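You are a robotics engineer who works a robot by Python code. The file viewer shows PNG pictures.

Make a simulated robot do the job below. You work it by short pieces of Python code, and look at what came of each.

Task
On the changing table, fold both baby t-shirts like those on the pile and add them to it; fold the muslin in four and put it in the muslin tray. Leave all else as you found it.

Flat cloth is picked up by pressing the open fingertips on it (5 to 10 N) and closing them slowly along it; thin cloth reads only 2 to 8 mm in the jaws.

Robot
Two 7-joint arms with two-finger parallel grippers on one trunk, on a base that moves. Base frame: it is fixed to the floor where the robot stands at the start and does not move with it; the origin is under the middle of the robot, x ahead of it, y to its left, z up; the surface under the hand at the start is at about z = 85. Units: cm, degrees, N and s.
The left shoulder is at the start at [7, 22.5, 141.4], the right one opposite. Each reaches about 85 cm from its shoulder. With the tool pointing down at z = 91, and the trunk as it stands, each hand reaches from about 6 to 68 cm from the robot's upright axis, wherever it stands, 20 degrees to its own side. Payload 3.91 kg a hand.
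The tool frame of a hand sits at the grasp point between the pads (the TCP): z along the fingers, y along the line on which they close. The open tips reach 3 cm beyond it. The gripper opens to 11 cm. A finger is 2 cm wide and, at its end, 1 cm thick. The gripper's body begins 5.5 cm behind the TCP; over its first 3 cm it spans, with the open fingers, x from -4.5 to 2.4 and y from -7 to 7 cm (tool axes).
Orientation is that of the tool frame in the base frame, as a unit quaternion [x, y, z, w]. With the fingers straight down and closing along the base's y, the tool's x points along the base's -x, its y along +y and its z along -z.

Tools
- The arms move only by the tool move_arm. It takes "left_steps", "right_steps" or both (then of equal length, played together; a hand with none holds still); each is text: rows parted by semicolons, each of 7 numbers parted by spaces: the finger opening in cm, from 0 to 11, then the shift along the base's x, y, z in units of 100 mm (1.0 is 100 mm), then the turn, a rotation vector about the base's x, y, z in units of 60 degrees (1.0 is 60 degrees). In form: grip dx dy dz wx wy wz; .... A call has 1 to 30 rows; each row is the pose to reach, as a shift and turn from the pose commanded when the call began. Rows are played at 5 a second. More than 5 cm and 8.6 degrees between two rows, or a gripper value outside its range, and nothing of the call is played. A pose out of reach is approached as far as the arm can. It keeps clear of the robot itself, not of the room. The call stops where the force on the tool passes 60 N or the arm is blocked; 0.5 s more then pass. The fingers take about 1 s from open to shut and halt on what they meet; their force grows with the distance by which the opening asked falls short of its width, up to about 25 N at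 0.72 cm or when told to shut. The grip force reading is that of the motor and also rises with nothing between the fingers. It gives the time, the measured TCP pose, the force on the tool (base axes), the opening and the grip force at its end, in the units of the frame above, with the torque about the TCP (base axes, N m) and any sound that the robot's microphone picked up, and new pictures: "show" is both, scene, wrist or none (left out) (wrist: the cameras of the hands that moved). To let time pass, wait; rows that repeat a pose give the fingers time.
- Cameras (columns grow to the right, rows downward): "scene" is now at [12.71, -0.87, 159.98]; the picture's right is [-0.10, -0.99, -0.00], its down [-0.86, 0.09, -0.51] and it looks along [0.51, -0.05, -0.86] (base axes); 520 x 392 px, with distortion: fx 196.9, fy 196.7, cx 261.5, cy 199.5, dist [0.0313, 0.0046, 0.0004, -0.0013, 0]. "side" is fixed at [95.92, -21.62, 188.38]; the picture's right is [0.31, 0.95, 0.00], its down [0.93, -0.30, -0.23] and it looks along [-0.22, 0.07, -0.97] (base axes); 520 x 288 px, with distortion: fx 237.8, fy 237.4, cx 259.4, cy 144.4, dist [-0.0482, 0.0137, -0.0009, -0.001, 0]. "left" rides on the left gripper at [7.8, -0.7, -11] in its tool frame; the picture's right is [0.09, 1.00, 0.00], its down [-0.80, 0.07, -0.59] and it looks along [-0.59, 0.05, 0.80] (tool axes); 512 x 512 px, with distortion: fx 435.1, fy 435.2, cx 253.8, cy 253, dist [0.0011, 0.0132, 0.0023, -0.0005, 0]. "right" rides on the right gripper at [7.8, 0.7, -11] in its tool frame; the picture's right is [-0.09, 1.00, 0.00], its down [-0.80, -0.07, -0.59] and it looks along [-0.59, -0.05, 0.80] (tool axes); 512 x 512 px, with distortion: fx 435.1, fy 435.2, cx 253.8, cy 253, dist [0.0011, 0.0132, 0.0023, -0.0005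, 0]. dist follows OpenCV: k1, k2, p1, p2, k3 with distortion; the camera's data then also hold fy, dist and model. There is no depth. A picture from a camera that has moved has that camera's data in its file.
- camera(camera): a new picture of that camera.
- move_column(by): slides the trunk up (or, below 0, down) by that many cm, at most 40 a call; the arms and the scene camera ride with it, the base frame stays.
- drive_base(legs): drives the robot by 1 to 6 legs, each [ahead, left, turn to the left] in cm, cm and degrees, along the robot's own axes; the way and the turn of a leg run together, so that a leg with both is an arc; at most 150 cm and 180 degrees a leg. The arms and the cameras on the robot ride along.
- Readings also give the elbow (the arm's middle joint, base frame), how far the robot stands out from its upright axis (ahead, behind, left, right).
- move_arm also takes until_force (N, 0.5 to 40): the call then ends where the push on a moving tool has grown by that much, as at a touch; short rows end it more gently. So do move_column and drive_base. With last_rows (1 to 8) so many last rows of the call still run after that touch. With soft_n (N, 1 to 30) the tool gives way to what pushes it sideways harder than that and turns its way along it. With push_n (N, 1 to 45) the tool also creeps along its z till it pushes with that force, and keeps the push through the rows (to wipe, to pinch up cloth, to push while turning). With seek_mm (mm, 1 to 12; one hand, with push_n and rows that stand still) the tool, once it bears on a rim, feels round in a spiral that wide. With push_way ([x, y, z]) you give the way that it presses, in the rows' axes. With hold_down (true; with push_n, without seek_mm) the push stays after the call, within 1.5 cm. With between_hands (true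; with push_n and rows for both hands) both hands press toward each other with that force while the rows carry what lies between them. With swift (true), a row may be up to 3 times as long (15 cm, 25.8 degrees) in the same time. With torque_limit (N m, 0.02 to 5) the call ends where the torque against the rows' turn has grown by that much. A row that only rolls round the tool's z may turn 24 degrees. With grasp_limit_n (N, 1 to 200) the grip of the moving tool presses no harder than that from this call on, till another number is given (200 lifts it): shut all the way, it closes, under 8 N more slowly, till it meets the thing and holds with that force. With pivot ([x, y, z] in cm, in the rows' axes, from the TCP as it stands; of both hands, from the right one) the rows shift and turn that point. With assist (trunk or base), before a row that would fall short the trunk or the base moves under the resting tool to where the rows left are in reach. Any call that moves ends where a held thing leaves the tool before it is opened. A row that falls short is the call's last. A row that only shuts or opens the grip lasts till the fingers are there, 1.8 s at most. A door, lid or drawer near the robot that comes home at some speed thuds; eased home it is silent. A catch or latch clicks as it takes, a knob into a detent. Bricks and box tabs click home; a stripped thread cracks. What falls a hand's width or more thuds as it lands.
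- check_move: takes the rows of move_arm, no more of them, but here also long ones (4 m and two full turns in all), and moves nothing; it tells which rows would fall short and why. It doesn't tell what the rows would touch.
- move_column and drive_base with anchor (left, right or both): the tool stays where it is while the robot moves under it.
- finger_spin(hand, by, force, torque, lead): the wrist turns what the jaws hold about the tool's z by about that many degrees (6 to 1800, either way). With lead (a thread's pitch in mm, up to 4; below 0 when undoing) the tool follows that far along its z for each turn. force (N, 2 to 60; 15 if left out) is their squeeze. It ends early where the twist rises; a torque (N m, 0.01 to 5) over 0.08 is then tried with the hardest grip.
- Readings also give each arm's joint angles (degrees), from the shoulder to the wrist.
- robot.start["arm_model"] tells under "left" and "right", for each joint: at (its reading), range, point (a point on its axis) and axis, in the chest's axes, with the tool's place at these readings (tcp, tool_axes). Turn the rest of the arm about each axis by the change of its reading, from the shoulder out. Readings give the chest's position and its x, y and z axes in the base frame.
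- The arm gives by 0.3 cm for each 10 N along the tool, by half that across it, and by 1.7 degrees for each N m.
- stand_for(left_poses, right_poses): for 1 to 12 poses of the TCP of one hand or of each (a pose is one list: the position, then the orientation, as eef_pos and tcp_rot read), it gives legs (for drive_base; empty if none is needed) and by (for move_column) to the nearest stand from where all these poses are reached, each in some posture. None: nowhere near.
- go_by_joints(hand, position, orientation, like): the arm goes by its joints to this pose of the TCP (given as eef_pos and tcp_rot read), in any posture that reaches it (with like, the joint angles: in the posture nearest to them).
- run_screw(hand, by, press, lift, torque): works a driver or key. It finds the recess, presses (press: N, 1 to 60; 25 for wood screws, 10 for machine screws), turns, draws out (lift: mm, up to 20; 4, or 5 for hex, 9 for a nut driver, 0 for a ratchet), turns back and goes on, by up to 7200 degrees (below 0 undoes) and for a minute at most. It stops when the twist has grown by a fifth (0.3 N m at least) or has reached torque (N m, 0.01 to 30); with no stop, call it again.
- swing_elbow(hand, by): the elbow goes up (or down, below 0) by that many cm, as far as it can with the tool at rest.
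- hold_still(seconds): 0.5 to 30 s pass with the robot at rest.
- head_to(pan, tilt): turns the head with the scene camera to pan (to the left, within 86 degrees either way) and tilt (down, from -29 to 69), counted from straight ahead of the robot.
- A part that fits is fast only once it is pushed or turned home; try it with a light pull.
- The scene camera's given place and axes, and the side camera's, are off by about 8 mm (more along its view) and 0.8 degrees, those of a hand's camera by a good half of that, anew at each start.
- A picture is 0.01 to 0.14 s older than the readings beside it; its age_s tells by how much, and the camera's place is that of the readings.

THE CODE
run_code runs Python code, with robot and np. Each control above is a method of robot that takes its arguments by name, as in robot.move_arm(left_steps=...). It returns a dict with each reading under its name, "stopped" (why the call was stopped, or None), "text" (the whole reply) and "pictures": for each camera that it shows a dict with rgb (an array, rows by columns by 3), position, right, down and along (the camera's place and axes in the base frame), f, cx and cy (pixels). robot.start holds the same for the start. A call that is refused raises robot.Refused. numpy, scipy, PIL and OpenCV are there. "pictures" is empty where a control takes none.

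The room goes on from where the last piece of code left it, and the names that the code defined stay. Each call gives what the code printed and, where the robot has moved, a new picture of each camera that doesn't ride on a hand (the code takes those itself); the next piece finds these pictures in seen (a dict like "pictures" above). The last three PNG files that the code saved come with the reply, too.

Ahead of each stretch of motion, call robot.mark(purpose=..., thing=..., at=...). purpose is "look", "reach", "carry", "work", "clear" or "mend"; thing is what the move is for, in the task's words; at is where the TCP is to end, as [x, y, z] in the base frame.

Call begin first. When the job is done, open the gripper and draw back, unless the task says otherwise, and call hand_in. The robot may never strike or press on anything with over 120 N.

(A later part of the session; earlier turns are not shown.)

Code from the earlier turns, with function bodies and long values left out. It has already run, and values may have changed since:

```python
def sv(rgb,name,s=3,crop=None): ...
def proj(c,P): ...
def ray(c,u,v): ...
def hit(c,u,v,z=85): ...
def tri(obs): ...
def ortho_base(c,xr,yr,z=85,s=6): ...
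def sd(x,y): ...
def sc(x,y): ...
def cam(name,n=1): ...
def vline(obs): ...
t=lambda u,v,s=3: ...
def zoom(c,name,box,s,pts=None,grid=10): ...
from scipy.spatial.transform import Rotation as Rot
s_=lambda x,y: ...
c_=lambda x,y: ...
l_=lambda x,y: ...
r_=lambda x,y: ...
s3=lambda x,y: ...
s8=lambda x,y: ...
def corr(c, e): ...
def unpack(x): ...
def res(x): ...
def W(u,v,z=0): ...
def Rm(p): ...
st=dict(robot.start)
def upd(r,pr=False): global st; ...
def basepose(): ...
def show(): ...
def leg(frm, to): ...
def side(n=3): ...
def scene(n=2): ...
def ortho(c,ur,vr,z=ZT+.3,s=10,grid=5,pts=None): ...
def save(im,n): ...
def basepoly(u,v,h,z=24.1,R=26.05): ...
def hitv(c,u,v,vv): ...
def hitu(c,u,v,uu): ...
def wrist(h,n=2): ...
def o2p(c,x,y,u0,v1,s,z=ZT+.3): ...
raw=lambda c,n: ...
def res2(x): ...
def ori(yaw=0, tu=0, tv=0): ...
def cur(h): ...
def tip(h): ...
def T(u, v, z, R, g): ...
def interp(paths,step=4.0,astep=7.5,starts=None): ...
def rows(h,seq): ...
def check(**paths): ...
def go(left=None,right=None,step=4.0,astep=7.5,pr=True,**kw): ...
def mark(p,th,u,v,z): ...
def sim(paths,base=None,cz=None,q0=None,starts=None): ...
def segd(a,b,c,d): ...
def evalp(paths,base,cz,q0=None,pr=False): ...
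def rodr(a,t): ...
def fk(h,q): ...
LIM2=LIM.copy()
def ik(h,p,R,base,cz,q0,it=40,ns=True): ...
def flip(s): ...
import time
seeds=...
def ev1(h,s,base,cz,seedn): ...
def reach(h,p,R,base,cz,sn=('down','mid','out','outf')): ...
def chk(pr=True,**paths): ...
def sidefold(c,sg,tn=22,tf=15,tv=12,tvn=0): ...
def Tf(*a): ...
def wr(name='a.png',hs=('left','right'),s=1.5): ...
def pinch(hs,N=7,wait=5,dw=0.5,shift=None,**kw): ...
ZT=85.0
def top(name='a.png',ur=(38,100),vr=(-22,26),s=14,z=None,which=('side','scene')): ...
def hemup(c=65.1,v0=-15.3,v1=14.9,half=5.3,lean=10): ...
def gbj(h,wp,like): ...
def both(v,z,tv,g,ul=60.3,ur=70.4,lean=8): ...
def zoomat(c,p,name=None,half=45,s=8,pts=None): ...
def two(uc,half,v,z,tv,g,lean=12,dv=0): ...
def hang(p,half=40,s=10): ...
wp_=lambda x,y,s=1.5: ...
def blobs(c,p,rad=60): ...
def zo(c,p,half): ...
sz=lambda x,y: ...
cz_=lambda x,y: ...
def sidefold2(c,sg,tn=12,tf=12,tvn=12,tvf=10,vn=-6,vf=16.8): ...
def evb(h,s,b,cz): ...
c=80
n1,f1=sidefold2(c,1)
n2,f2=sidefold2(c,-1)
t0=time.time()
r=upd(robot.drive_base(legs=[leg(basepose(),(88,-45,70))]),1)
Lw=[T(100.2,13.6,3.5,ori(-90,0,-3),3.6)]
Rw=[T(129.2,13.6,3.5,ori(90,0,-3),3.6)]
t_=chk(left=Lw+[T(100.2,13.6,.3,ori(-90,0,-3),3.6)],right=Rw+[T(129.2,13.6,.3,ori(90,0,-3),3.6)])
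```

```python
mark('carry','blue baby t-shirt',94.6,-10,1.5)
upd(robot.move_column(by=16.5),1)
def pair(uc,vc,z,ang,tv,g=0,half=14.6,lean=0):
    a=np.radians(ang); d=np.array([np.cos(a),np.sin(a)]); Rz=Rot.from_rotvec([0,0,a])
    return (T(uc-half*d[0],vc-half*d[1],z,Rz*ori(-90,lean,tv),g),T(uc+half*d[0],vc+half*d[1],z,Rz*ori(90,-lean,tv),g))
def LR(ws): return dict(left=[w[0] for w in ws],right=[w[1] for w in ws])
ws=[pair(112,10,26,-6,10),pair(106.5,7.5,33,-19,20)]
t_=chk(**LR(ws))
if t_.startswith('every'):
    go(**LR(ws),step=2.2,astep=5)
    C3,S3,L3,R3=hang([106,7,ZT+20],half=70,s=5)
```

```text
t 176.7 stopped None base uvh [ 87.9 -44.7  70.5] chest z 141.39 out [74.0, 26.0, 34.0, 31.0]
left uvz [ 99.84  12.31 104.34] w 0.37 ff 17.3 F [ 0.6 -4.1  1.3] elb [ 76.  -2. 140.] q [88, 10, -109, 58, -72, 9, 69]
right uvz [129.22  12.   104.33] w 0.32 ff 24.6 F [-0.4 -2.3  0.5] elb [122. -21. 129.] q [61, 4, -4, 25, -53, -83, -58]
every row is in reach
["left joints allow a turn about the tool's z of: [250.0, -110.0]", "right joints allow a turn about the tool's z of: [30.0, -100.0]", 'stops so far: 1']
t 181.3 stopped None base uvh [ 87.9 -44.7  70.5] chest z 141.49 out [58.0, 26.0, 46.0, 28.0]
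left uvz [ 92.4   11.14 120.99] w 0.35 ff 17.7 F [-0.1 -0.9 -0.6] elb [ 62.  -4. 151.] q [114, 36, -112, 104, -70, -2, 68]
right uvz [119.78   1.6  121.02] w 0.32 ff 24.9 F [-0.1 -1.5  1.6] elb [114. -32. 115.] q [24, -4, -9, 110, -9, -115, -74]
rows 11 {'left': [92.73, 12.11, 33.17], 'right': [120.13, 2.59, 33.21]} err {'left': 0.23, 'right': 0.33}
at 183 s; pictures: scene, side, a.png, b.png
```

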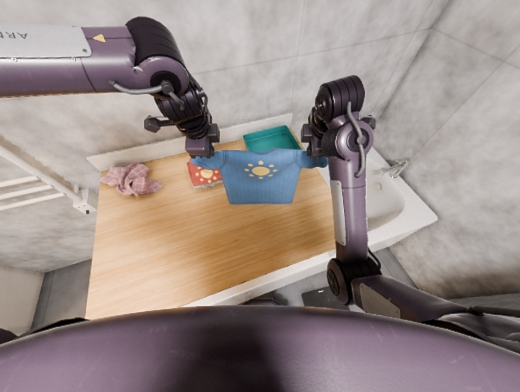

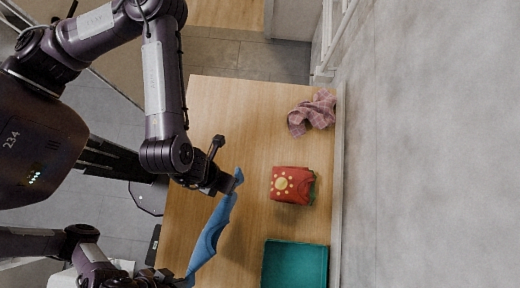

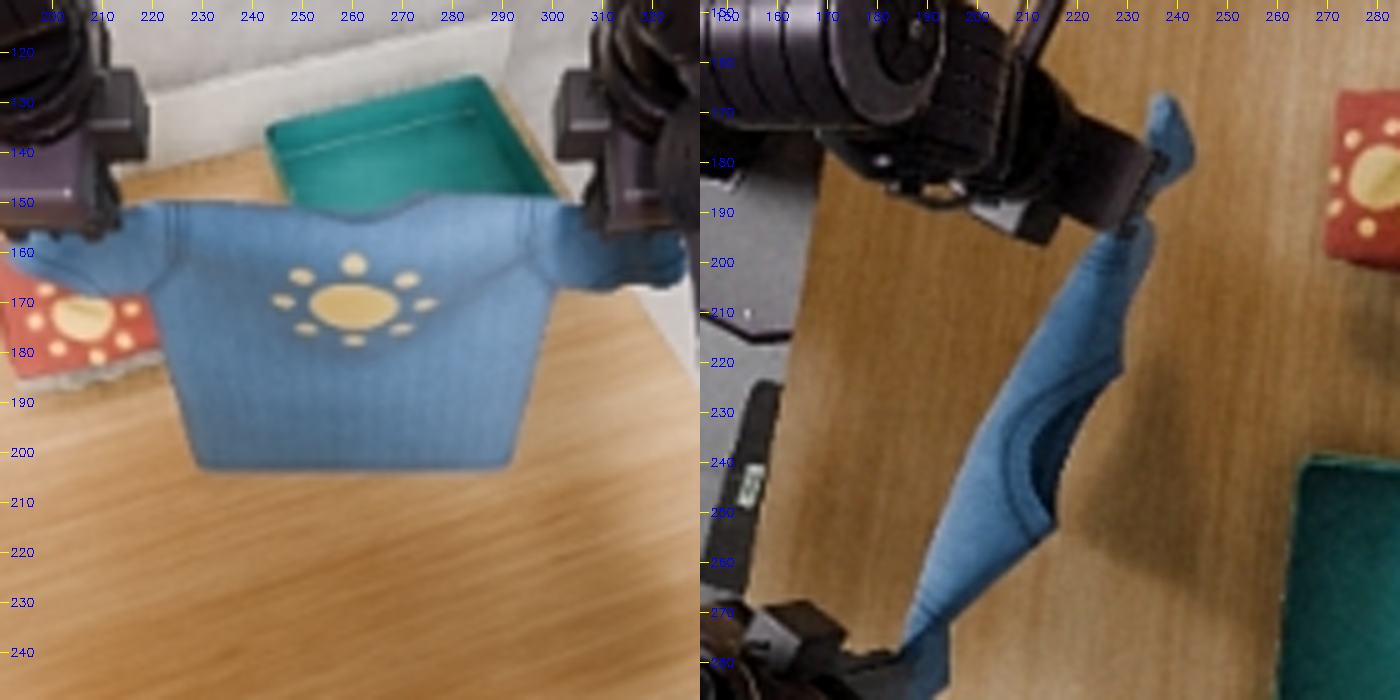

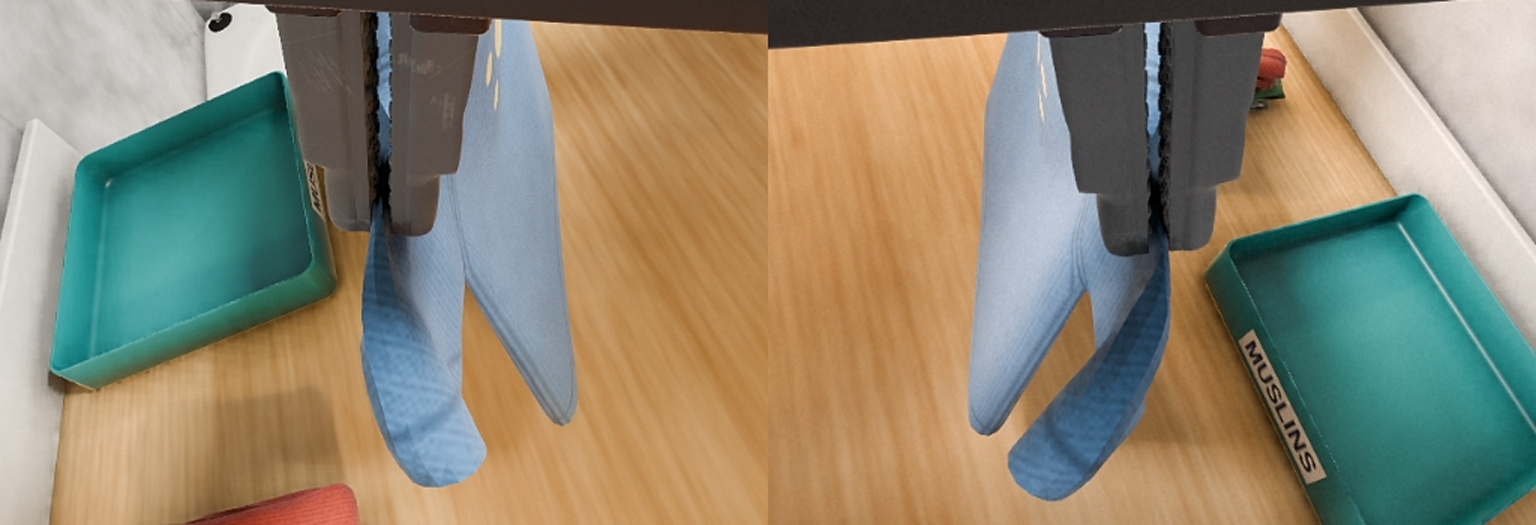

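```python
r=upd(robot.drive_base(legs=[leg(basepose(),(86,-44.9,94))]),1); print(r['text'].splitlines()[-2:])
ws=[pair(80,18.5,31,0,22),pair(80,18,27,0,20),pair(80,15.5,23,0,18),pair(80,4,12,0,16),pair(80,-5.5,3.5,0,22),pair(80,-8.8,1.2,0,28)]
t_=chk(**LR(ws))
```

```text
t 184.7 stopped None base uvh [ 86.3 -45.2  94.4] chest z 141.49 out [58.0, 26.0, 46.0, 28.0]
left uvz [ 67.66   8.02 120.98] w 0.35 ff 17.0 F [-0.3  1.1  0.2] elb [ 45. -18. 151.] q [114, 36, -112, 104, -70, -2, 68]
right uvz [ 96.63  10.23 120.98] w 0.32 ff 25.1 F [ 1.4 -0.7  1.4] elb [105. -23. 115.] q [24, -4, -9, 110, -9, -115, -74]
['head pan, tilt: [0.0, 58.0]', 'stops so far: 1']
every row is in reach
at 185 s; pictures: scene, side
```

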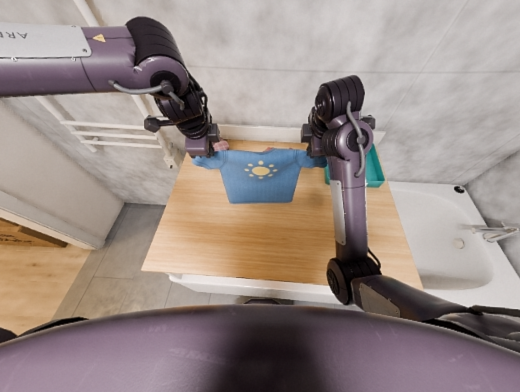

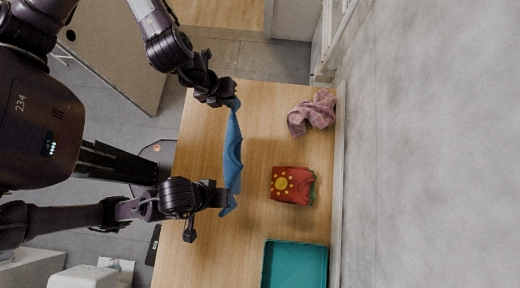

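```python
ws=[pair(80,19.3,30.5,0,22),pair(80,18,27,0,20),pair(80,15.3,23.3,0,18),pair(80,4,12.3,0,16),pair(80,-5.3,3.8,0,22),pair(80,-8.8,1.2,0,28)]
t_=chk(**LR(ws))
if t_.startswith('every'):
    go(**LR(ws),step=2.0,astep=5)
    L3,R3=wr('b.png'); cs=top(ur=(54,106),vr=(-22,28))
```

```text
every row is in reach
["left joints allow a turn about the tool's z of: [210.0, -270.0]", "right joints allow a turn about the tool's z of: [140.0, -270.0]", 'stops so far: 1']
t 192.6 stopped None base uvh [ 86.3 -45.2  94.4] chest z 141.59 out [39.0, 26.0, 52.0, 46.0]
left uvz [ 65.25 -10.2   88.81] w 0.35 ff 17.1 F [0.6 0.9 0.6] elb [ 40. -24. 131.] q [62, 50, -126, 110, -5, -50, 22]
right uvz [ 94.49 -10.31  88.89] w 0.32 ff 24.8 F [ 0.  -1.   4.6] elb [124. -35. 116.] q [-2, 36, -64, 108, 30, -62, -44]
rows 29 {'left': [65.26, -8.78, 1.17], 'right': [94.48, -8.9, 1.25]} err {'left': 0.15, 'right': 0.16}
at 193 s; pictures: scene, side, b.png, a.png
```

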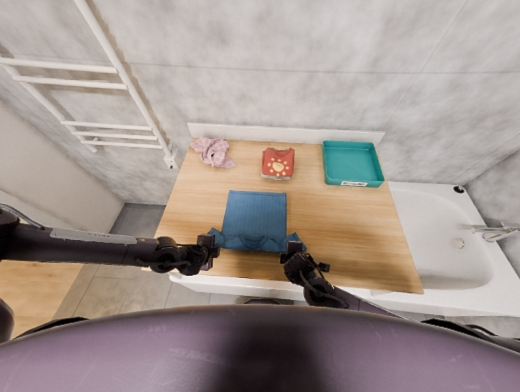

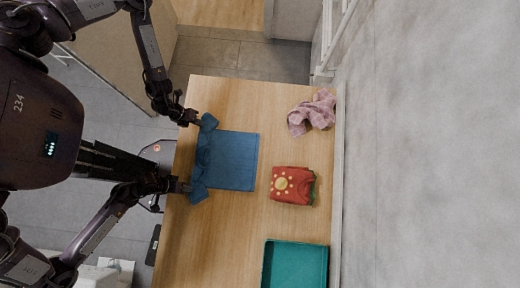

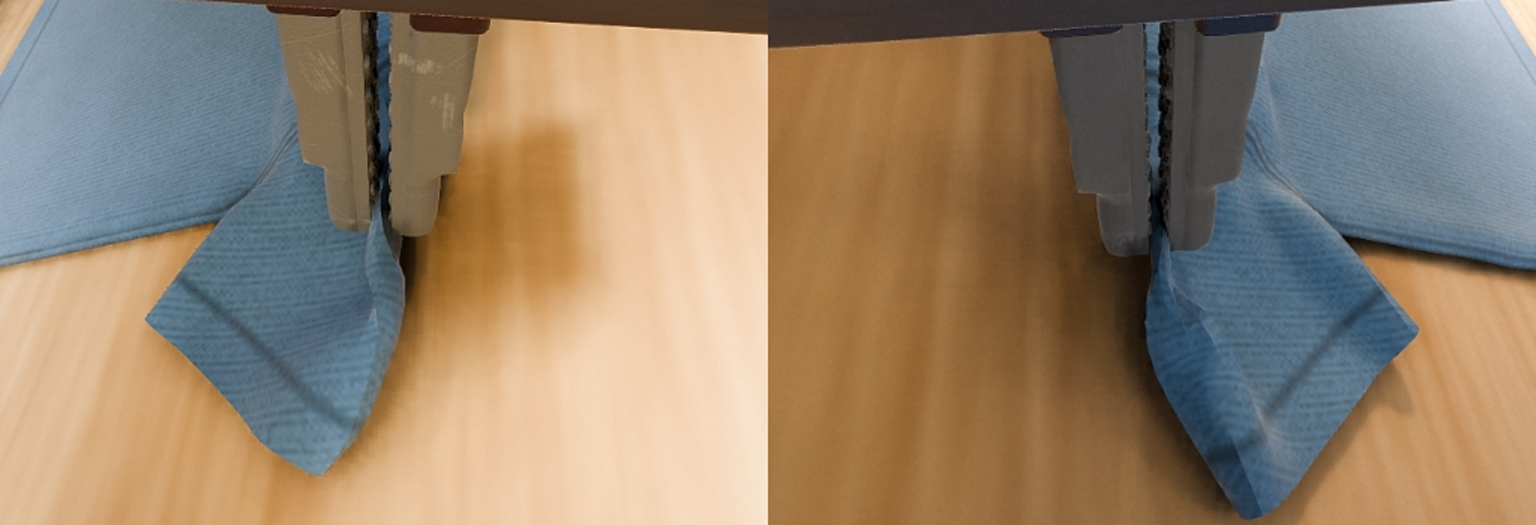

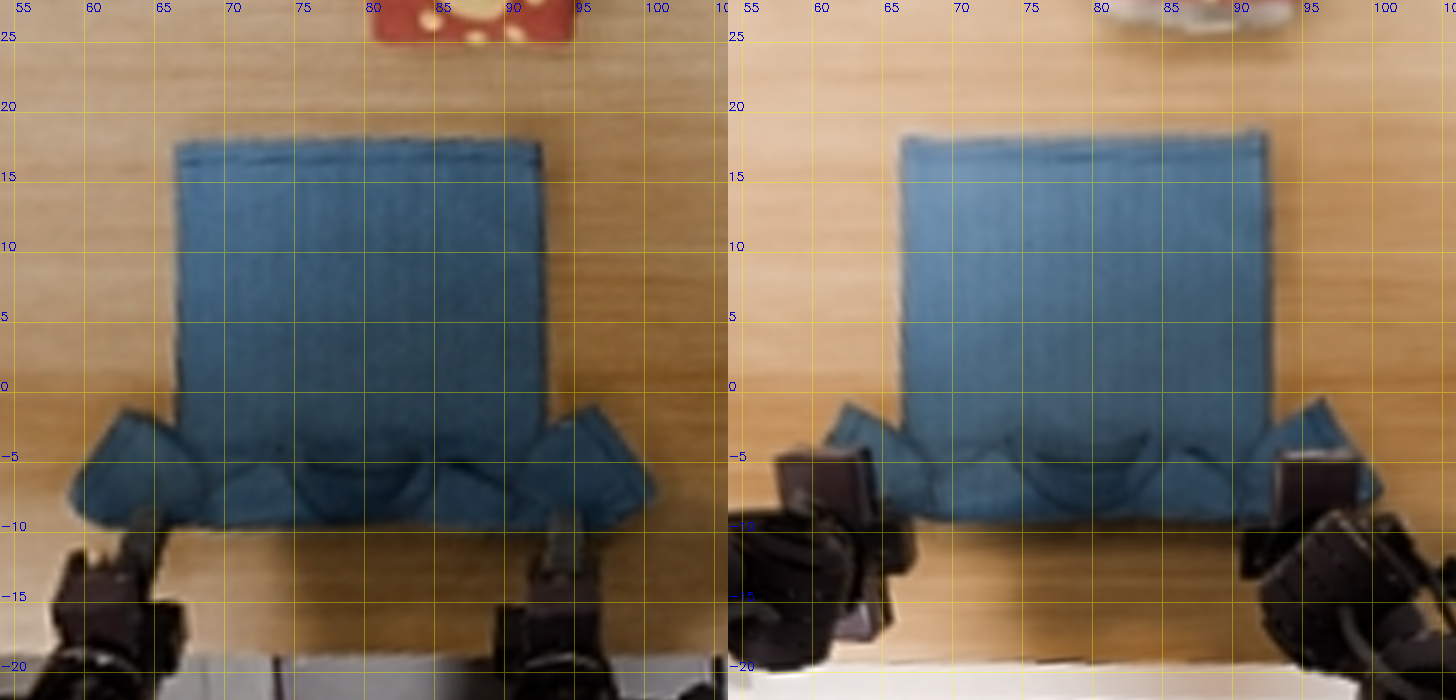

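```python
ws=[pair(80,-8.9,1.6,0,24,g=1.6),pair(80,-9.2,1.7,0,12,g=3.4),pair(80,-10.2,1.1,0,3,g=3.4),pair(80,-14.6,1.0,0,3,g=3.4),pair(80,-14.5,5,0,3,g=3.4,half=13)]
t_=chk(**LR(ws))
if t_.startswith('every'):
    mark('clear','blue baby t-shirt',93,-14.5,5)
    go(**LR(ws),step=1.6)
    L3,R3=wr('b.png'); cs=top(ur=(54,106),vr=(-22,28))
```

```text
every row is in reach
["left joints allow a turn about the tool's z of: [240.0, -120.0]", "right joints allow a turn about the tool's z of: [280.0, -180.0]", 'stops so far: 1']
t 196.0 stopped None base uvh [ 86.3 -45.2  94.4] chest z 141.49 out [41.0, 26.0, 50.0, 36.0]
left uvz [ 67.04 -14.66  93.03] w 3.4 ff 0.0 F [ 2.2 -1.   1.5] elb [ 41. -22. 131.] q [64, 47, -108, 113, -60, -33, 56]
right uvz [ 92.98 -14.55  92.88] w 3.4 ff 0.1 F [ 2.  -0.3  1. ] elb [115. -44. 113.] q [-19, 14, -29, 115, -7, -89, -47]
rows 11 {'left': [67.03, -14.52, 5.03], 'right': [93.0, -14.4, 4.88]} err {'left': 0.05, 'right': 0.16}
at 196 s; pictures: scene, side, b.png, a.png
```

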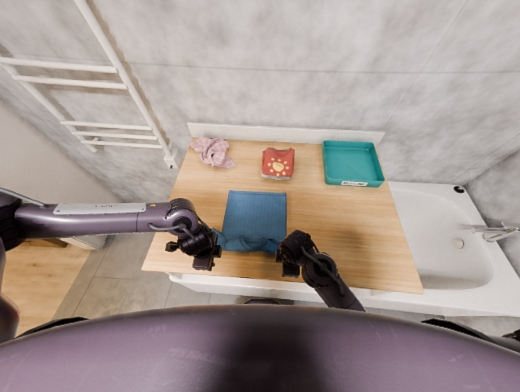

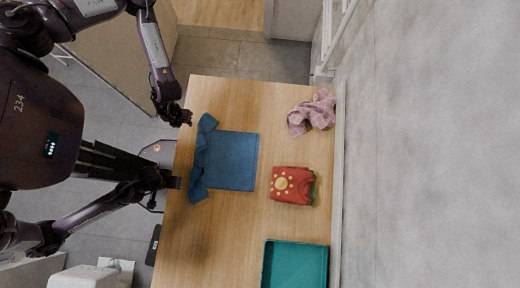

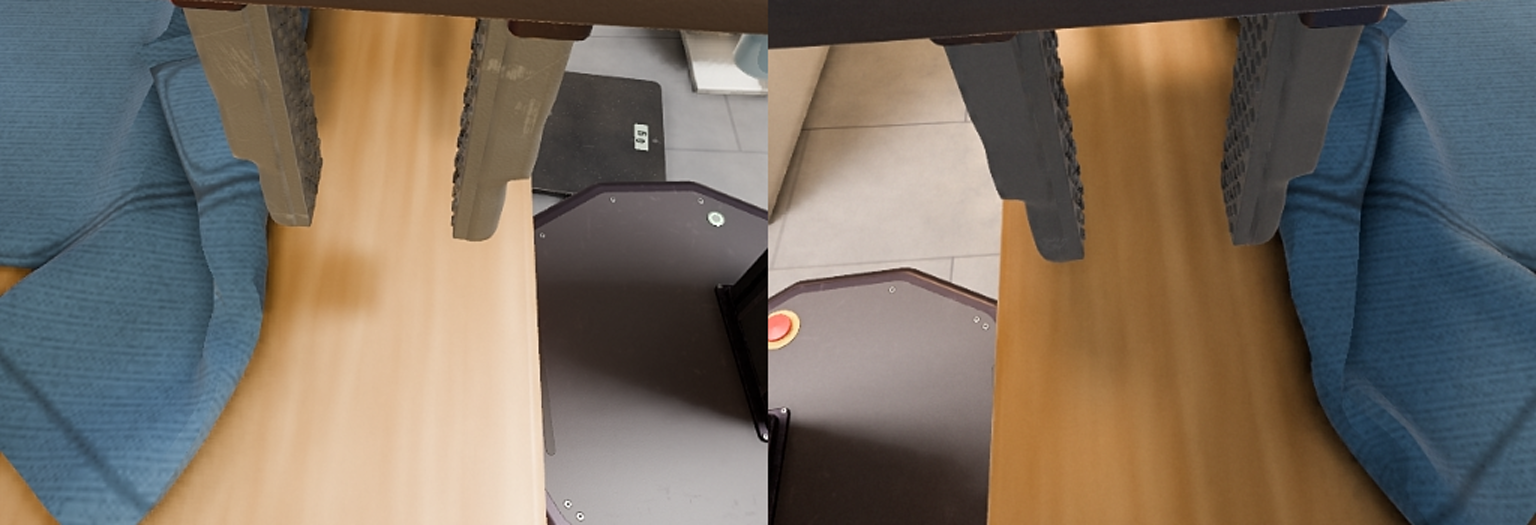

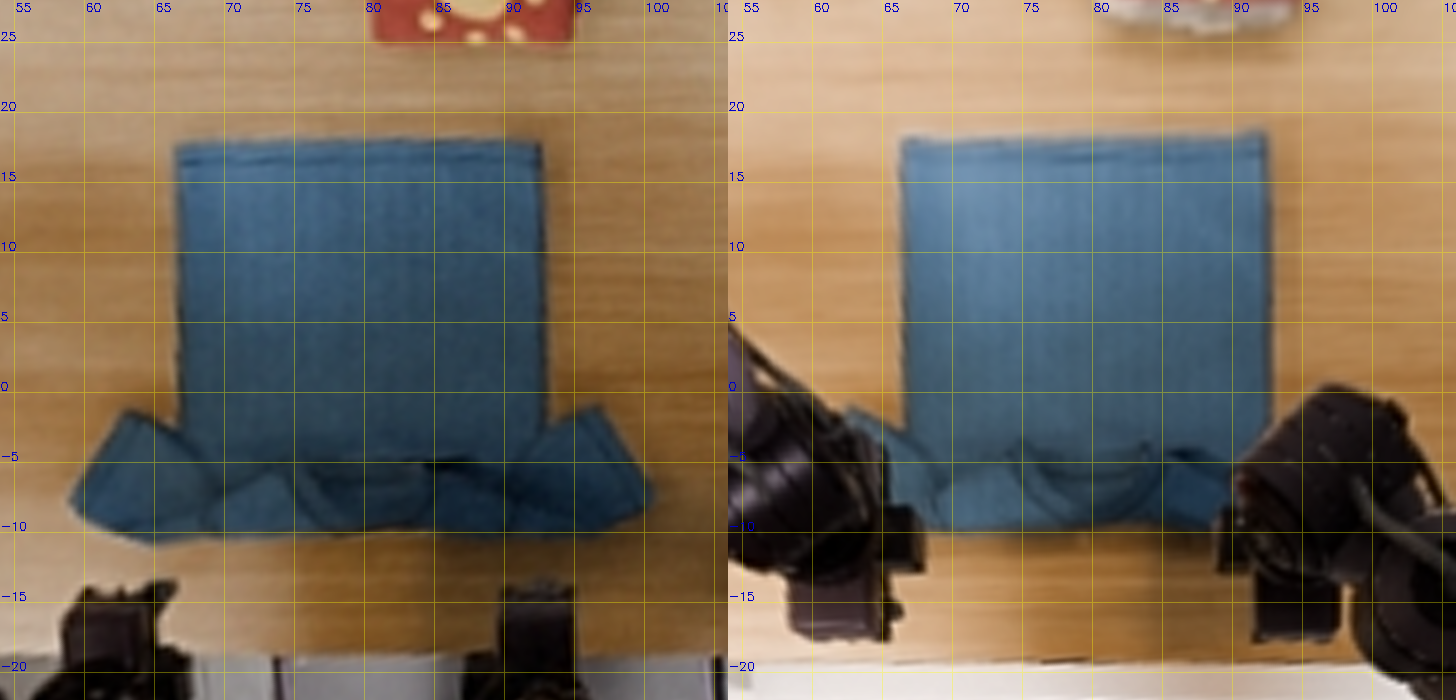

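```python
ws=[two(79.8,7.5,-6,5.5,0,0.5,lean=8),two(79.8,5.3,-1.8,2.5,-4,0,lean=12),two(79.8,5.3,-2.2,0.85,-5,0,lean=12),two(79.8,5.3,-5.5,0.9,-5,0,lean=12),two(79.8,5.3,-8.2,2.0,-3,0,lean=12),two(79.8,5.3,-11,2.8,0,0,lean=12),two(79.8,5.3,-14,1.8,3,0,lean=12),two(79.8,5.3,-16.5,1.3,5,0,lean=12),two(79.8,7,-17.5,5,5,0,lean=12)]
t_=chk(**LR(ws))
if t_.startswith('every'):
    mark('mend','blue baby t-shirt',86.8,-17.5,5)
    go(**LR(ws),step=[3,3]+[1.5]*7)
    L3,R3=wr('b.png'); cs=top(ur=(54,106),vr=(-22,28))
```

```text
right hand would fall short: row 2, 3, 4, 5 (row 2: the arm would meet the robot's body; short by 3.5 cm and 4.0 degrees; another posture of the arm reaches the last pose; with assist the robot looks for a place from which the rows are in reach)
at 196 s; pictures: scene, side
```

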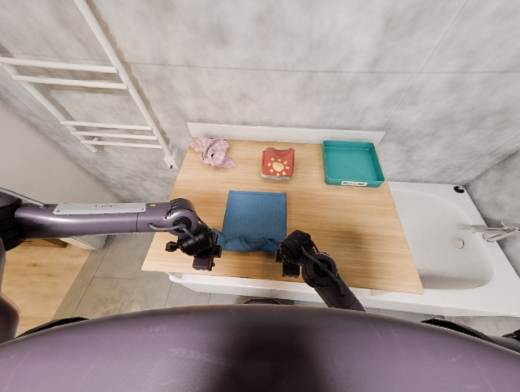

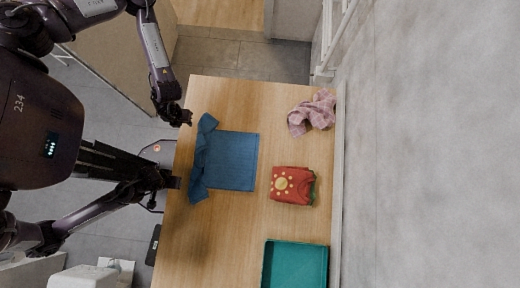

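```python
def neck(tv,lean): return [two(79.8,7.5,-6,5.5,tv/2,0.5,lean=lean*.7),two(79.8,5.3,-1.8,2.5,tv,0,lean=lean),two(79.8,5.3,-2.2,0.95,tv,0,lean=lean),two(79.8,5.3,-5.5,1.0,tv,0,lean=lean),two(79.8,5.3,-8.2,2.0,tv,0,lean=lean),two(79.8,5.3,-11,2.8,tv,0,lean=lean),two(79.8,5.3,-14,1.8,tv,0,lean=lean),two(79.8,5.3,-16.5,1.3,tv,0,lean=lean),two(79.8,7,-17.5,5,tv,0,lean=lean)]
for tv,lean in ((8,12),(14,12),(0,18),(8,18)):
    print(tv,lean,end=' '); chk(**LR(neck(tv,lean)))
```

```text
8 12 every row is in reach
14 12 every row is in reach
0 18 right hand would fall short: row 1, 2, 3, 4, 5, 6, 7, 8, 9 (row 1: the arm would meet the robot's body; short by 0.8 cm and 1.0 degrees; another posture of the arm reaches the last pose; with assist the robot looks for a place from which the rows are in reach)
8 18 every row is in reach
at 196 s; pictures: scene, side
```

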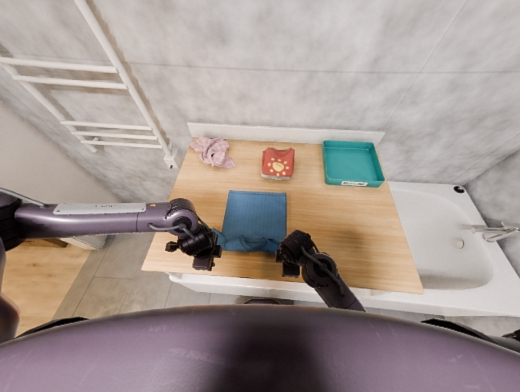

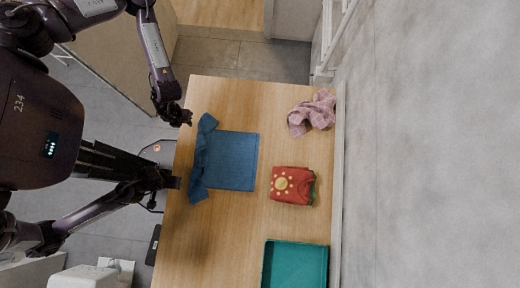

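```python
mark('mend','blue baby t-shirt',86.8,-17.5,5)
go(**LR(neck(8,12)),step=[3,3]+[1.5]*7)
L3,R3=wr('b.png'); cs=top(ur=(54,106),vr=(-22,28))
```

```text
["left joints allow a turn about the tool's z of: [230.0, -140.0]", "right joints allow a turn about the tool's z of: [100.0, -270.0]", 'stops so far: 1']
t 201.2 stopped None base uvh [ 86.3 -45.2  94.4] chest z 141.5 out [35.0, 26.0, 52.0, 36.0]
left uvz [ 72.18 -17.91  92.92] w 0.0 ff 20.2 F [ 0.8 -1.7 -1.3] elb [ 40. -25. 130.] q [58, 52, -110, 120, -38, -37, 44]
right uvz [ 87.5  -17.94  92.92] w 0.0 ff 19.3 F [ 0.3 -0.6  1.2] elb [115. -48. 114.] q [-26, 14, -35, 118, 1, -74, -50]
rows 23 {'left': [72.8, -17.49, 5.01], 'right': [86.87, -17.51, 5.02]} err {'left': 0.02, 'right': 0.08}
at 201 s; pictures: scene, side, b.png, a.png
```

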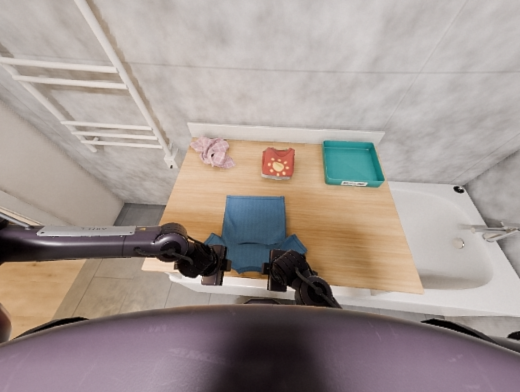

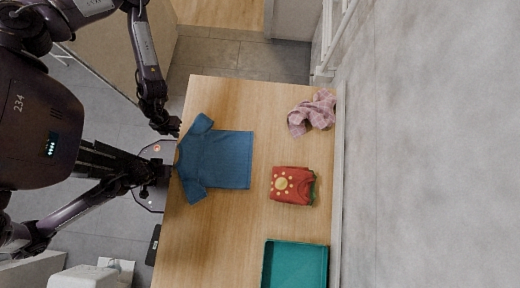

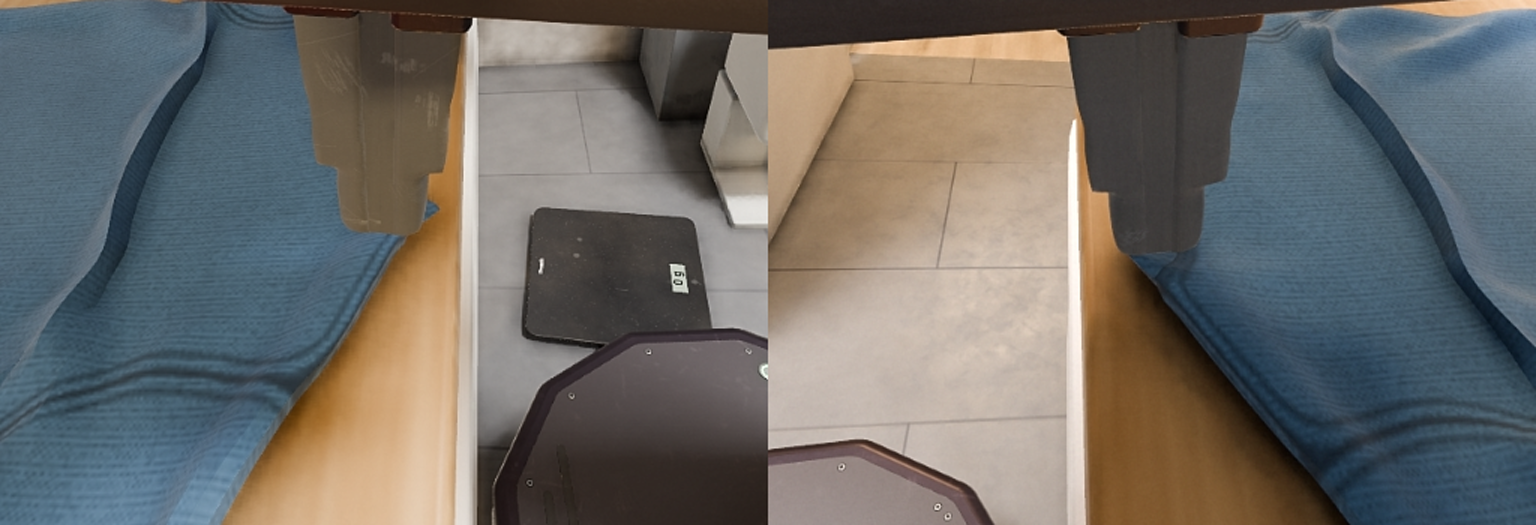

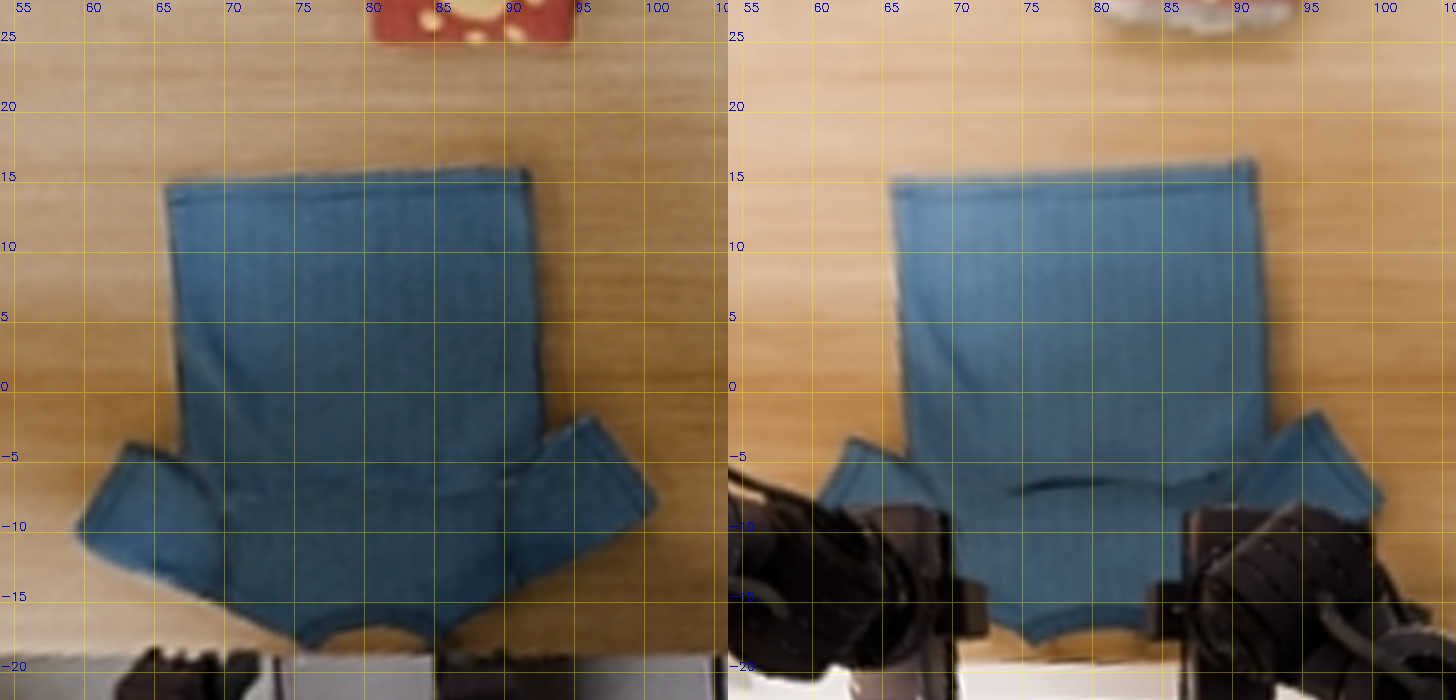

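```python
SH=dict(o=np.array([79.7,-4.]),a=2.8)
def TS(s,t,z,yaw,ts,tt,g):
    a=np.radians(SH['a']); p=SH['o']+s*np.array([np.cos(a),np.sin(a)])+t*np.array([-np.sin(a),np.cos(a)])
    return T(p[0],p[1],z,Rot.from_rotvec([0,0,a])*ori(yaw,ts,tt),g)
def bfold(sg,yn,yf,tn=12,tf=14,tvn=8,tvf=8):
    near=[TS(sg*18.1,-3,3.5,yn,0,tvn,3.8),TS(sg*18.1,-3,.5,yn,0,tvn,3.8),TS(sg*14,-3,5.5,yn,sg*tn*.2,tvn,0),TS(sg*7.8,-3,8.3,yn,sg*tn*.5,tvn,0),TS(sg*2.8,-3,6,yn,sg*tn*.8,tvn,0),TS(sg*.2,-3,2,yn,sg*tn,tvn,0),TS(sg*2.5,-3,2.5,yn,0,tvn,3.6),TS(-sg*7,-3,1.8,yn,-sg*10,tvn,3.6)]
    far=[TS(sg*11.55,17.5,3.5,yf,0,tvf,3.3),TS(sg*11.55,17.5,.5,yf,0,tvf,3.3),TS(sg*9.4,17.5,2.1,yf,sg*tf*.2,tvf,0),TS(sg*7.5,17.5,3.2,yf,sg*tf*.5,tvf,0),TS(sg*5.8,17.5,2.5,yf,sg*tf*.8,tvf,0),TS(sg*4.6,17.5,1.5,yf,sg*tf,tvf,0),TS(sg*5,17.5,2,yf,0,tvf,3.4),TS(sg*0,17.5,1.6,yf,-sg*8,tvf,3.4)]
    return near,far
for cz in (126,134):
  for bu in (80,86,92):
    print(cz,bu,[(hd,ev1('left',bfold(-1,180,180)[0],(bu,-45,hd),cz,['outf'])[0],ev1('right',bfold(-1,180,180)[1],(bu,-45,hd),cz,['outf'])[0]) for hd in (98,103,108,113,118)])
  for bu in (68,74,80):
    print(cz,bu,[(hd,ev1('right',bfold(1,180,180)[0],(bu,-45,hd),cz,['outf'])[0],ev1('left',bfold(1,180,180)[1],(bu,-45,hd),cz,['outf'])[0]) for hd in (87,82,77,72,67)])
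```

```text
126 80 [(98, 2, 4), (103, -1, 13), (108, -1, 19), (113, -1, 18), (118, -1, 18)]
126 86 [(98, 11, -1), (103, 6, 2), (108, 2, 8), (113, -1, 18), (118, -1, 18)]
126 92 [(98, 19, -1), (103, 16, -1), (108, 11, -1), (113, 6, 2), (118, 2, 13)]
126 68 [(87, 17, -1), (82, 19, -1), (77, 17, -1), (72, 12, -1), (67, 7, 5)]
126 74 [(87, 16, -1), (82, 11, -1), (77, 7, 2), (72, 3, 11), (67, 2, 18)]
126 80 [(87, 6, 2), (82, 2, 6), (77, -1, 15), (72, -1, 18), (67, -1, 18)]
134 80 [(98, 2, 2), (103, -1, 9), (108, -1, 19), (113, -1, 22), (118, -1, 23)]
134 86 [(98, 12, -1), (103, 7, 2), (108, 3, 2), (113, 2, 14), (118, -1, 22)]
134 92 [(98, 18, -1), (103, 17, -1), (108, 12, -1), (113, 7, 4), (118, 4, 5)]
134 68 [(87, 19, -1), (82, 18, -1), (77, 17, -1), (72, 13, -1), (67, 8, -1)]
134 74 [(87, 16, -1), (82, 12, -1), (77, 8, 3), (72, 4, 5), (67, 2, 17)]
134 80 [(87, 7, -1), (82, 3, 2), (77, 2, 12), (72, -1, 21), (67, -1, 22)]
at 201 s; pictures: none, as the robot has not moved
```

```python
def bfold(sg,yn,yf,tn=6,tf=14,tvn=10,tvf=14):
    near=[TS(sg*18.1,-3,3.5,yn,0,tvn*.6,3.8),TS(sg*18.1,-3,.5,yn,0,tvn*.6,3.8),TS(sg*14,-3,5.5,yn,sg*tn*.2,tvn,0),TS(sg*7.8,-3,8.3,yn,sg*tn*.5,tvn,0),TS(sg*2.8,-3,6,yn,sg*tn*.8,tvn,0),TS(sg*.2,-3,2,yn,sg*tn,tvn,0),TS(sg*2.5,-3,2.5,yn,-sg*8,tvn,3.6),TS(-sg*7,-3,2.2,yn,-sg*22,tvn,3.6)]
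    far=[TS(sg*11.55,17.5,3.5,yf,0,tvf,3.3),TS(sg*11.55,17.5,.5,yf,0,tvf,3.3),TS(sg*9.4,17.5,2.1,yf,sg*tf*.2,tvf,0),TS(sg*7.5,17.5,3.2,yf,sg*tf*.5,tvf,0),TS(sg*5.8,17.5,2.5,yf,sg*tf*.8,tvf,0),TS(sg*4.6,17.5,1.5,yf,sg*tf,tvf,0),TS(sg*5,17.5,2,yf,0,tvf,3.4),TS(sg*0,17.5,1.6,yf,-sg*8,tvf,3.4)]
    return near,far
for cz in (128,):
  for bu in (80,86,92):
    print(cz,bu,[(hd,ev1('left',bfold(-1,180,180)[0],(bu,-45,hd),cz,['outf'])[0],ev1('right',bfold(-1,180,180)[1],(bu,-45,hd),cz,['outf'])[0]) for hd in (98,103,108,113,118)])
  for bu in (68,74,80,86):
    print(cz,bu,[(hd,ev1('right',bfold(1,180,180)[0],(bu,-45,hd),cz,['outf'])[0],ev1('left',bfold(1,180,180)[1],(bu,-45,hd),cz,['outf'])[0]) for hd in (92,87,82,77,72,67)])
```

```text
128 80 [(98, 8, 8), (103, 4, 16), (108, 2, 20), (113, -1, 20), (118, -1, 19)]
128 86 [(98, 17, -1), (103, 13, 2), (108, 9, 11), (113, 4, 19), (118, 2, 19)]
128 92 [(98, 20, -1), (103, 22, -1), (108, 18, 2), (113, 14, 5), (118, 9, 15)]
128 68 [(92, 17, -1), (87, 19, -1), (82, 21, -1), (77, 23, -1), (72, 19, 2), (67, 15, 8)]
128 74 [(92, 19, -1), (87, 21, -1), (82, 18, 2), (77, 14, 4), (72, 10, 13), (67, 5, 19)]
128 80 [(92, 17, -1), (87, 13, 2), (82, 9, 10), (77, 4, 17), (72, 2, 20), (67, -1, 19)]
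128 86 [(92, 8, 5), (87, 4, 13), (82, 2, 21), (77, -1, 21), (72, -1, 20), (67, -1, 19)]
at 201 s; pictures: none, as the robot has not moved
```

```python
mark('reach','blue baby t-shirt',97.9,-6.1,3.5)
r=upd(robot.drive_base(legs=[leg(basepose(),(78,-45,79))]),1); print(r['text'].splitlines()[-2:])
near,far=bfold(1,180,180)
def up(wp,dz): return (wp[0]+[0,0,dz],wp[1],wp[2])
pR,RR,_=T(92,-13,13,ori(100,0,8),3.8)
Lw=[T(78,0,14,ori(-140,4,12),3.3),up(far[0],13)]; Rw=[T(89,-15,10,ori(95,-6,8),3.8),(pR,RR,3.8)]
t_=chk(left=Lw,right=Rw)
```

```text
t 203.0 stopped None base uvh [ 77.8 -45.2  78.2] chest z 141.5 out [35.0, 26.0, 52.0, 36.0]
left uvz [ 71.74 -14.9   92.88] w 0.0 ff 19.7 F [ 0.9 -2.  -0.5] elb [ 38. -13. 130.] q [58, 52, -110, 120, -38, -37, 44]
right uvz [ 86.43 -19.05  92.89] w 0.0 ff 19.5 F [ 0.7 -1.3  1.5] elb [105. -55. 114.] q [-26, 14, -35, 118, 1, -74, -50]
['head pan, tilt: [0.0, 58.0]', 'stops so far: 1']
every row is in reach
at 203 s; pictures: scene, side
```

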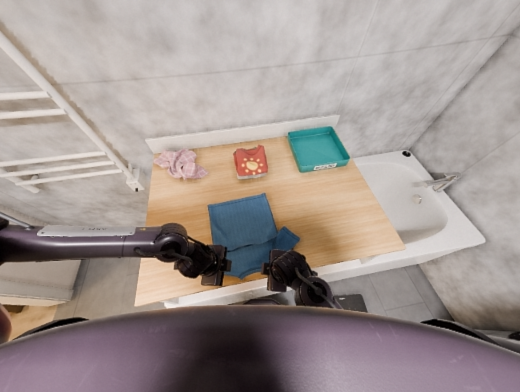

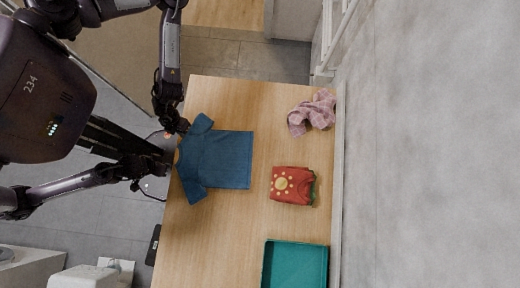

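```python
go(left=Lw,right=Rw,astep=8.3,pr=False)
wp=up(near[0],13)
q,e,Pj=ik('right',wp[0],wp[1],basepose(),st['chest position'][2],seeds['outf'],it=60); print(q.round(),e,Pj[3].round())
gbj('right',wp,q)
upd(robot.move_column(by=-13),1)
L3,R3=wr('b.png')
save(np.hstack([ortho(L3,(82,100),(5,21),z=ZT+.5,s=35,grid=2),ortho(R3,(88,106),(-14,2),z=ZT+.5,s=35,grid=2)]),'c.png')
chk(left=far[1:],right=near[1:])
```

```text
["left joints allow a turn about the tool's z of: [180.0, -330.0]", "right joints allow a turn about the tool's z of: [50.0, -120.0]", 'stops so far: 1']
[  98.   32. -122.  111.  -59.   -8.  -28.] 0.0002557914494390901 [121. -20. 144.]
t 211.2 stopped None base uvh [ 77.8 -45.2  78.2] chest z 141.41 out [67.0, 26.0, 28.0, 45.0]
left uvz [ 90.56  13.34 104.33] w 3.31 ff 0.1 F [ 1.   0.3 -2.2] elb [ 66.  -5. 138.] q [86, -1, -107, 55, -68, -8, -18]
right uvz [ 97.9   -6.45 104.49] w 3.82 ff 0.0 F [ 0.8 -0.1 -0.1] elb [121. -20. 144.] q [97, 33, -120, 113, -61, -9, -28]
t 213.4 stopped None base uvh [ 77.8 -45.2  78.2] chest z 128.72 out [66.0, 26.0, 28.0, 45.0]
left uvz [90.53 13.32 91.36] w 3.31 ff 0.1 F [-0.5  0.6  0.6] elb [ 66.  -5. 126.] q [86, -2, -108, 55, -68, -7, -18]
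right uvz [97.88 -6.47 91.53] w 3.82 ff 0.1 F [ 0.8 -0.1  1.2] elb [121. -20. 131.] q [97, 33, -120, 112, -61, -10, -28]
every row is in reach
at 213 s; pictures: scene, side, b.png, c.png
```

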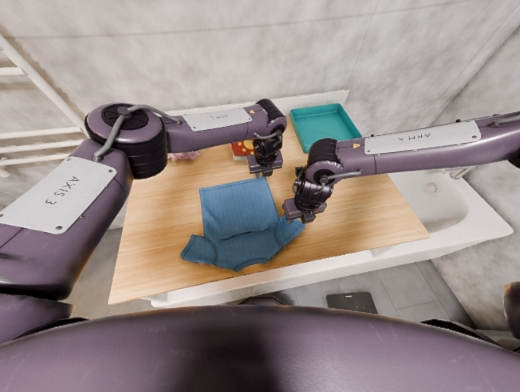

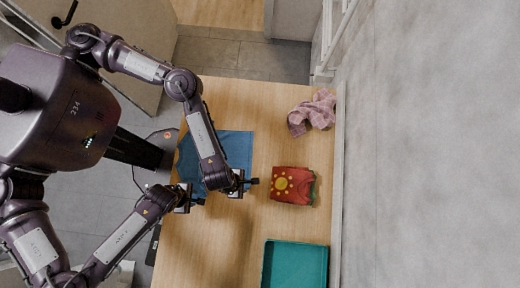

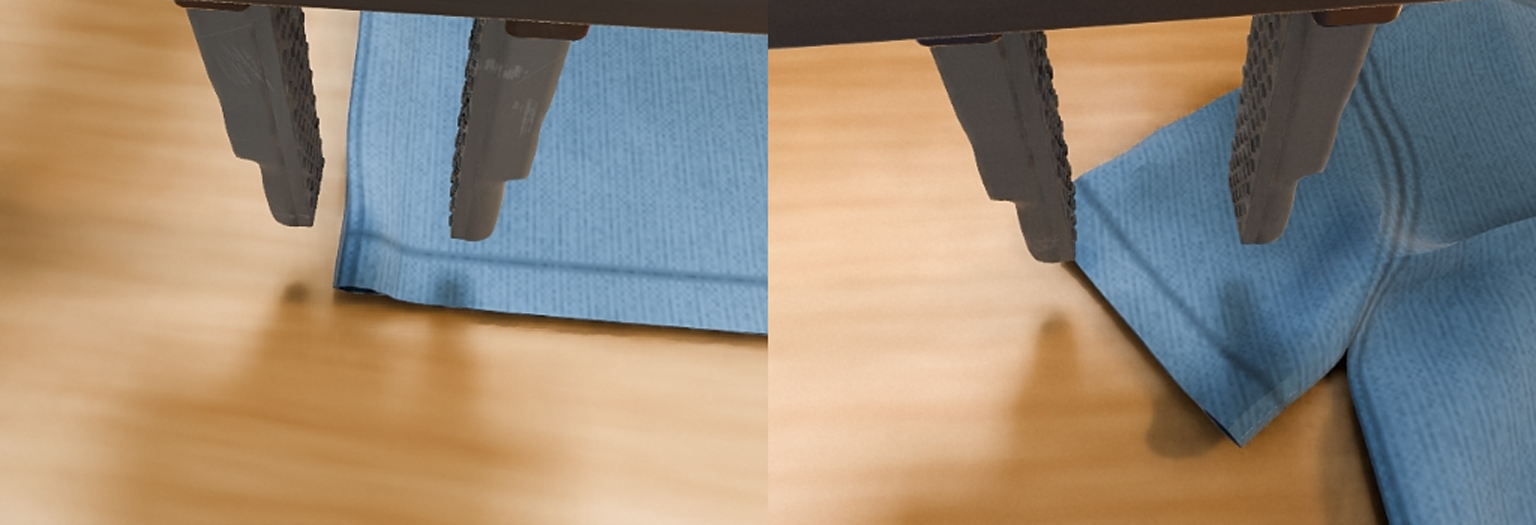

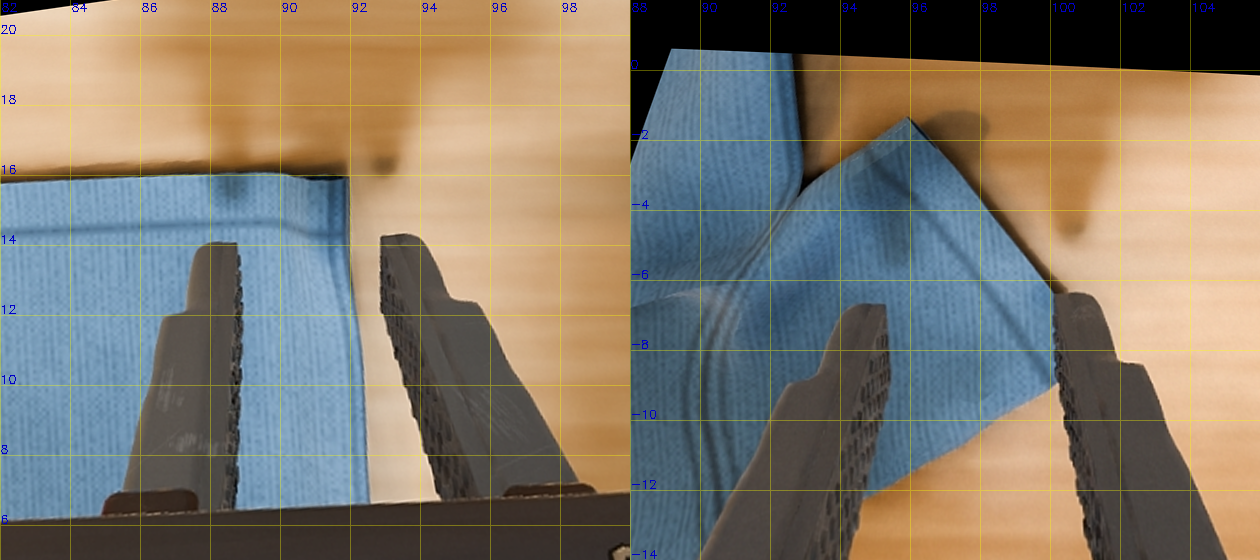

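```python
mark('reach','blue baby t-shirt',98.2,-6.1,.4)
go(left=[TS(11.9,17.6,.85,180,0,14,3.3)],right=[TS(18.45,-3,.75,180,0,6,3.8)],step=1.5,pr=False)
pinch(['left','right'],wait=4,dw=0.4,shift={'left':[-1.35,-.07,0],'right':[-1.55,-.08,0]})
L3,R3=wr('b.png'); cs=top(ur=(54,106),vr=(-22,28))
```

```text
["left joints allow a turn about the tool's z of: [180.0, -320.0]", "right joints allow a turn about the tool's z of: [210.0, -150.0]", 'stops so far: 1']
["left joints allow a turn about the tool's z of: [180.0, -330.0]", "right joints allow a turn about the tool's z of: [210.0, -150.0]", 'stops so far: 1']
t 218.5 stopped None base uvh [ 77.8 -45.2  78.2] chest z 128.73 out [67.0, 26.0, 28.0, 44.0]
left uvz [89.47 13.57 88.32] w 0.41 ff 4.3 F [ 1.9 -0.6  5.1] elb [ 66.  -5. 124.] q [82, -2, -110, 52, -65, -8, -20]
right uvz [96.87 -6.29 88.33] w 0.3 ff 25.6 F [ 4.  -1.6  8.7] elb [120. -19. 129.] q [92, 30, -120, 108, -58, -12, -29]
{'left': [89.42, 14.3, 0.41], 'right': [96.85, -5.98, 0.35]}
at 219 s; pictures: scene, side, b.png, a.png
```

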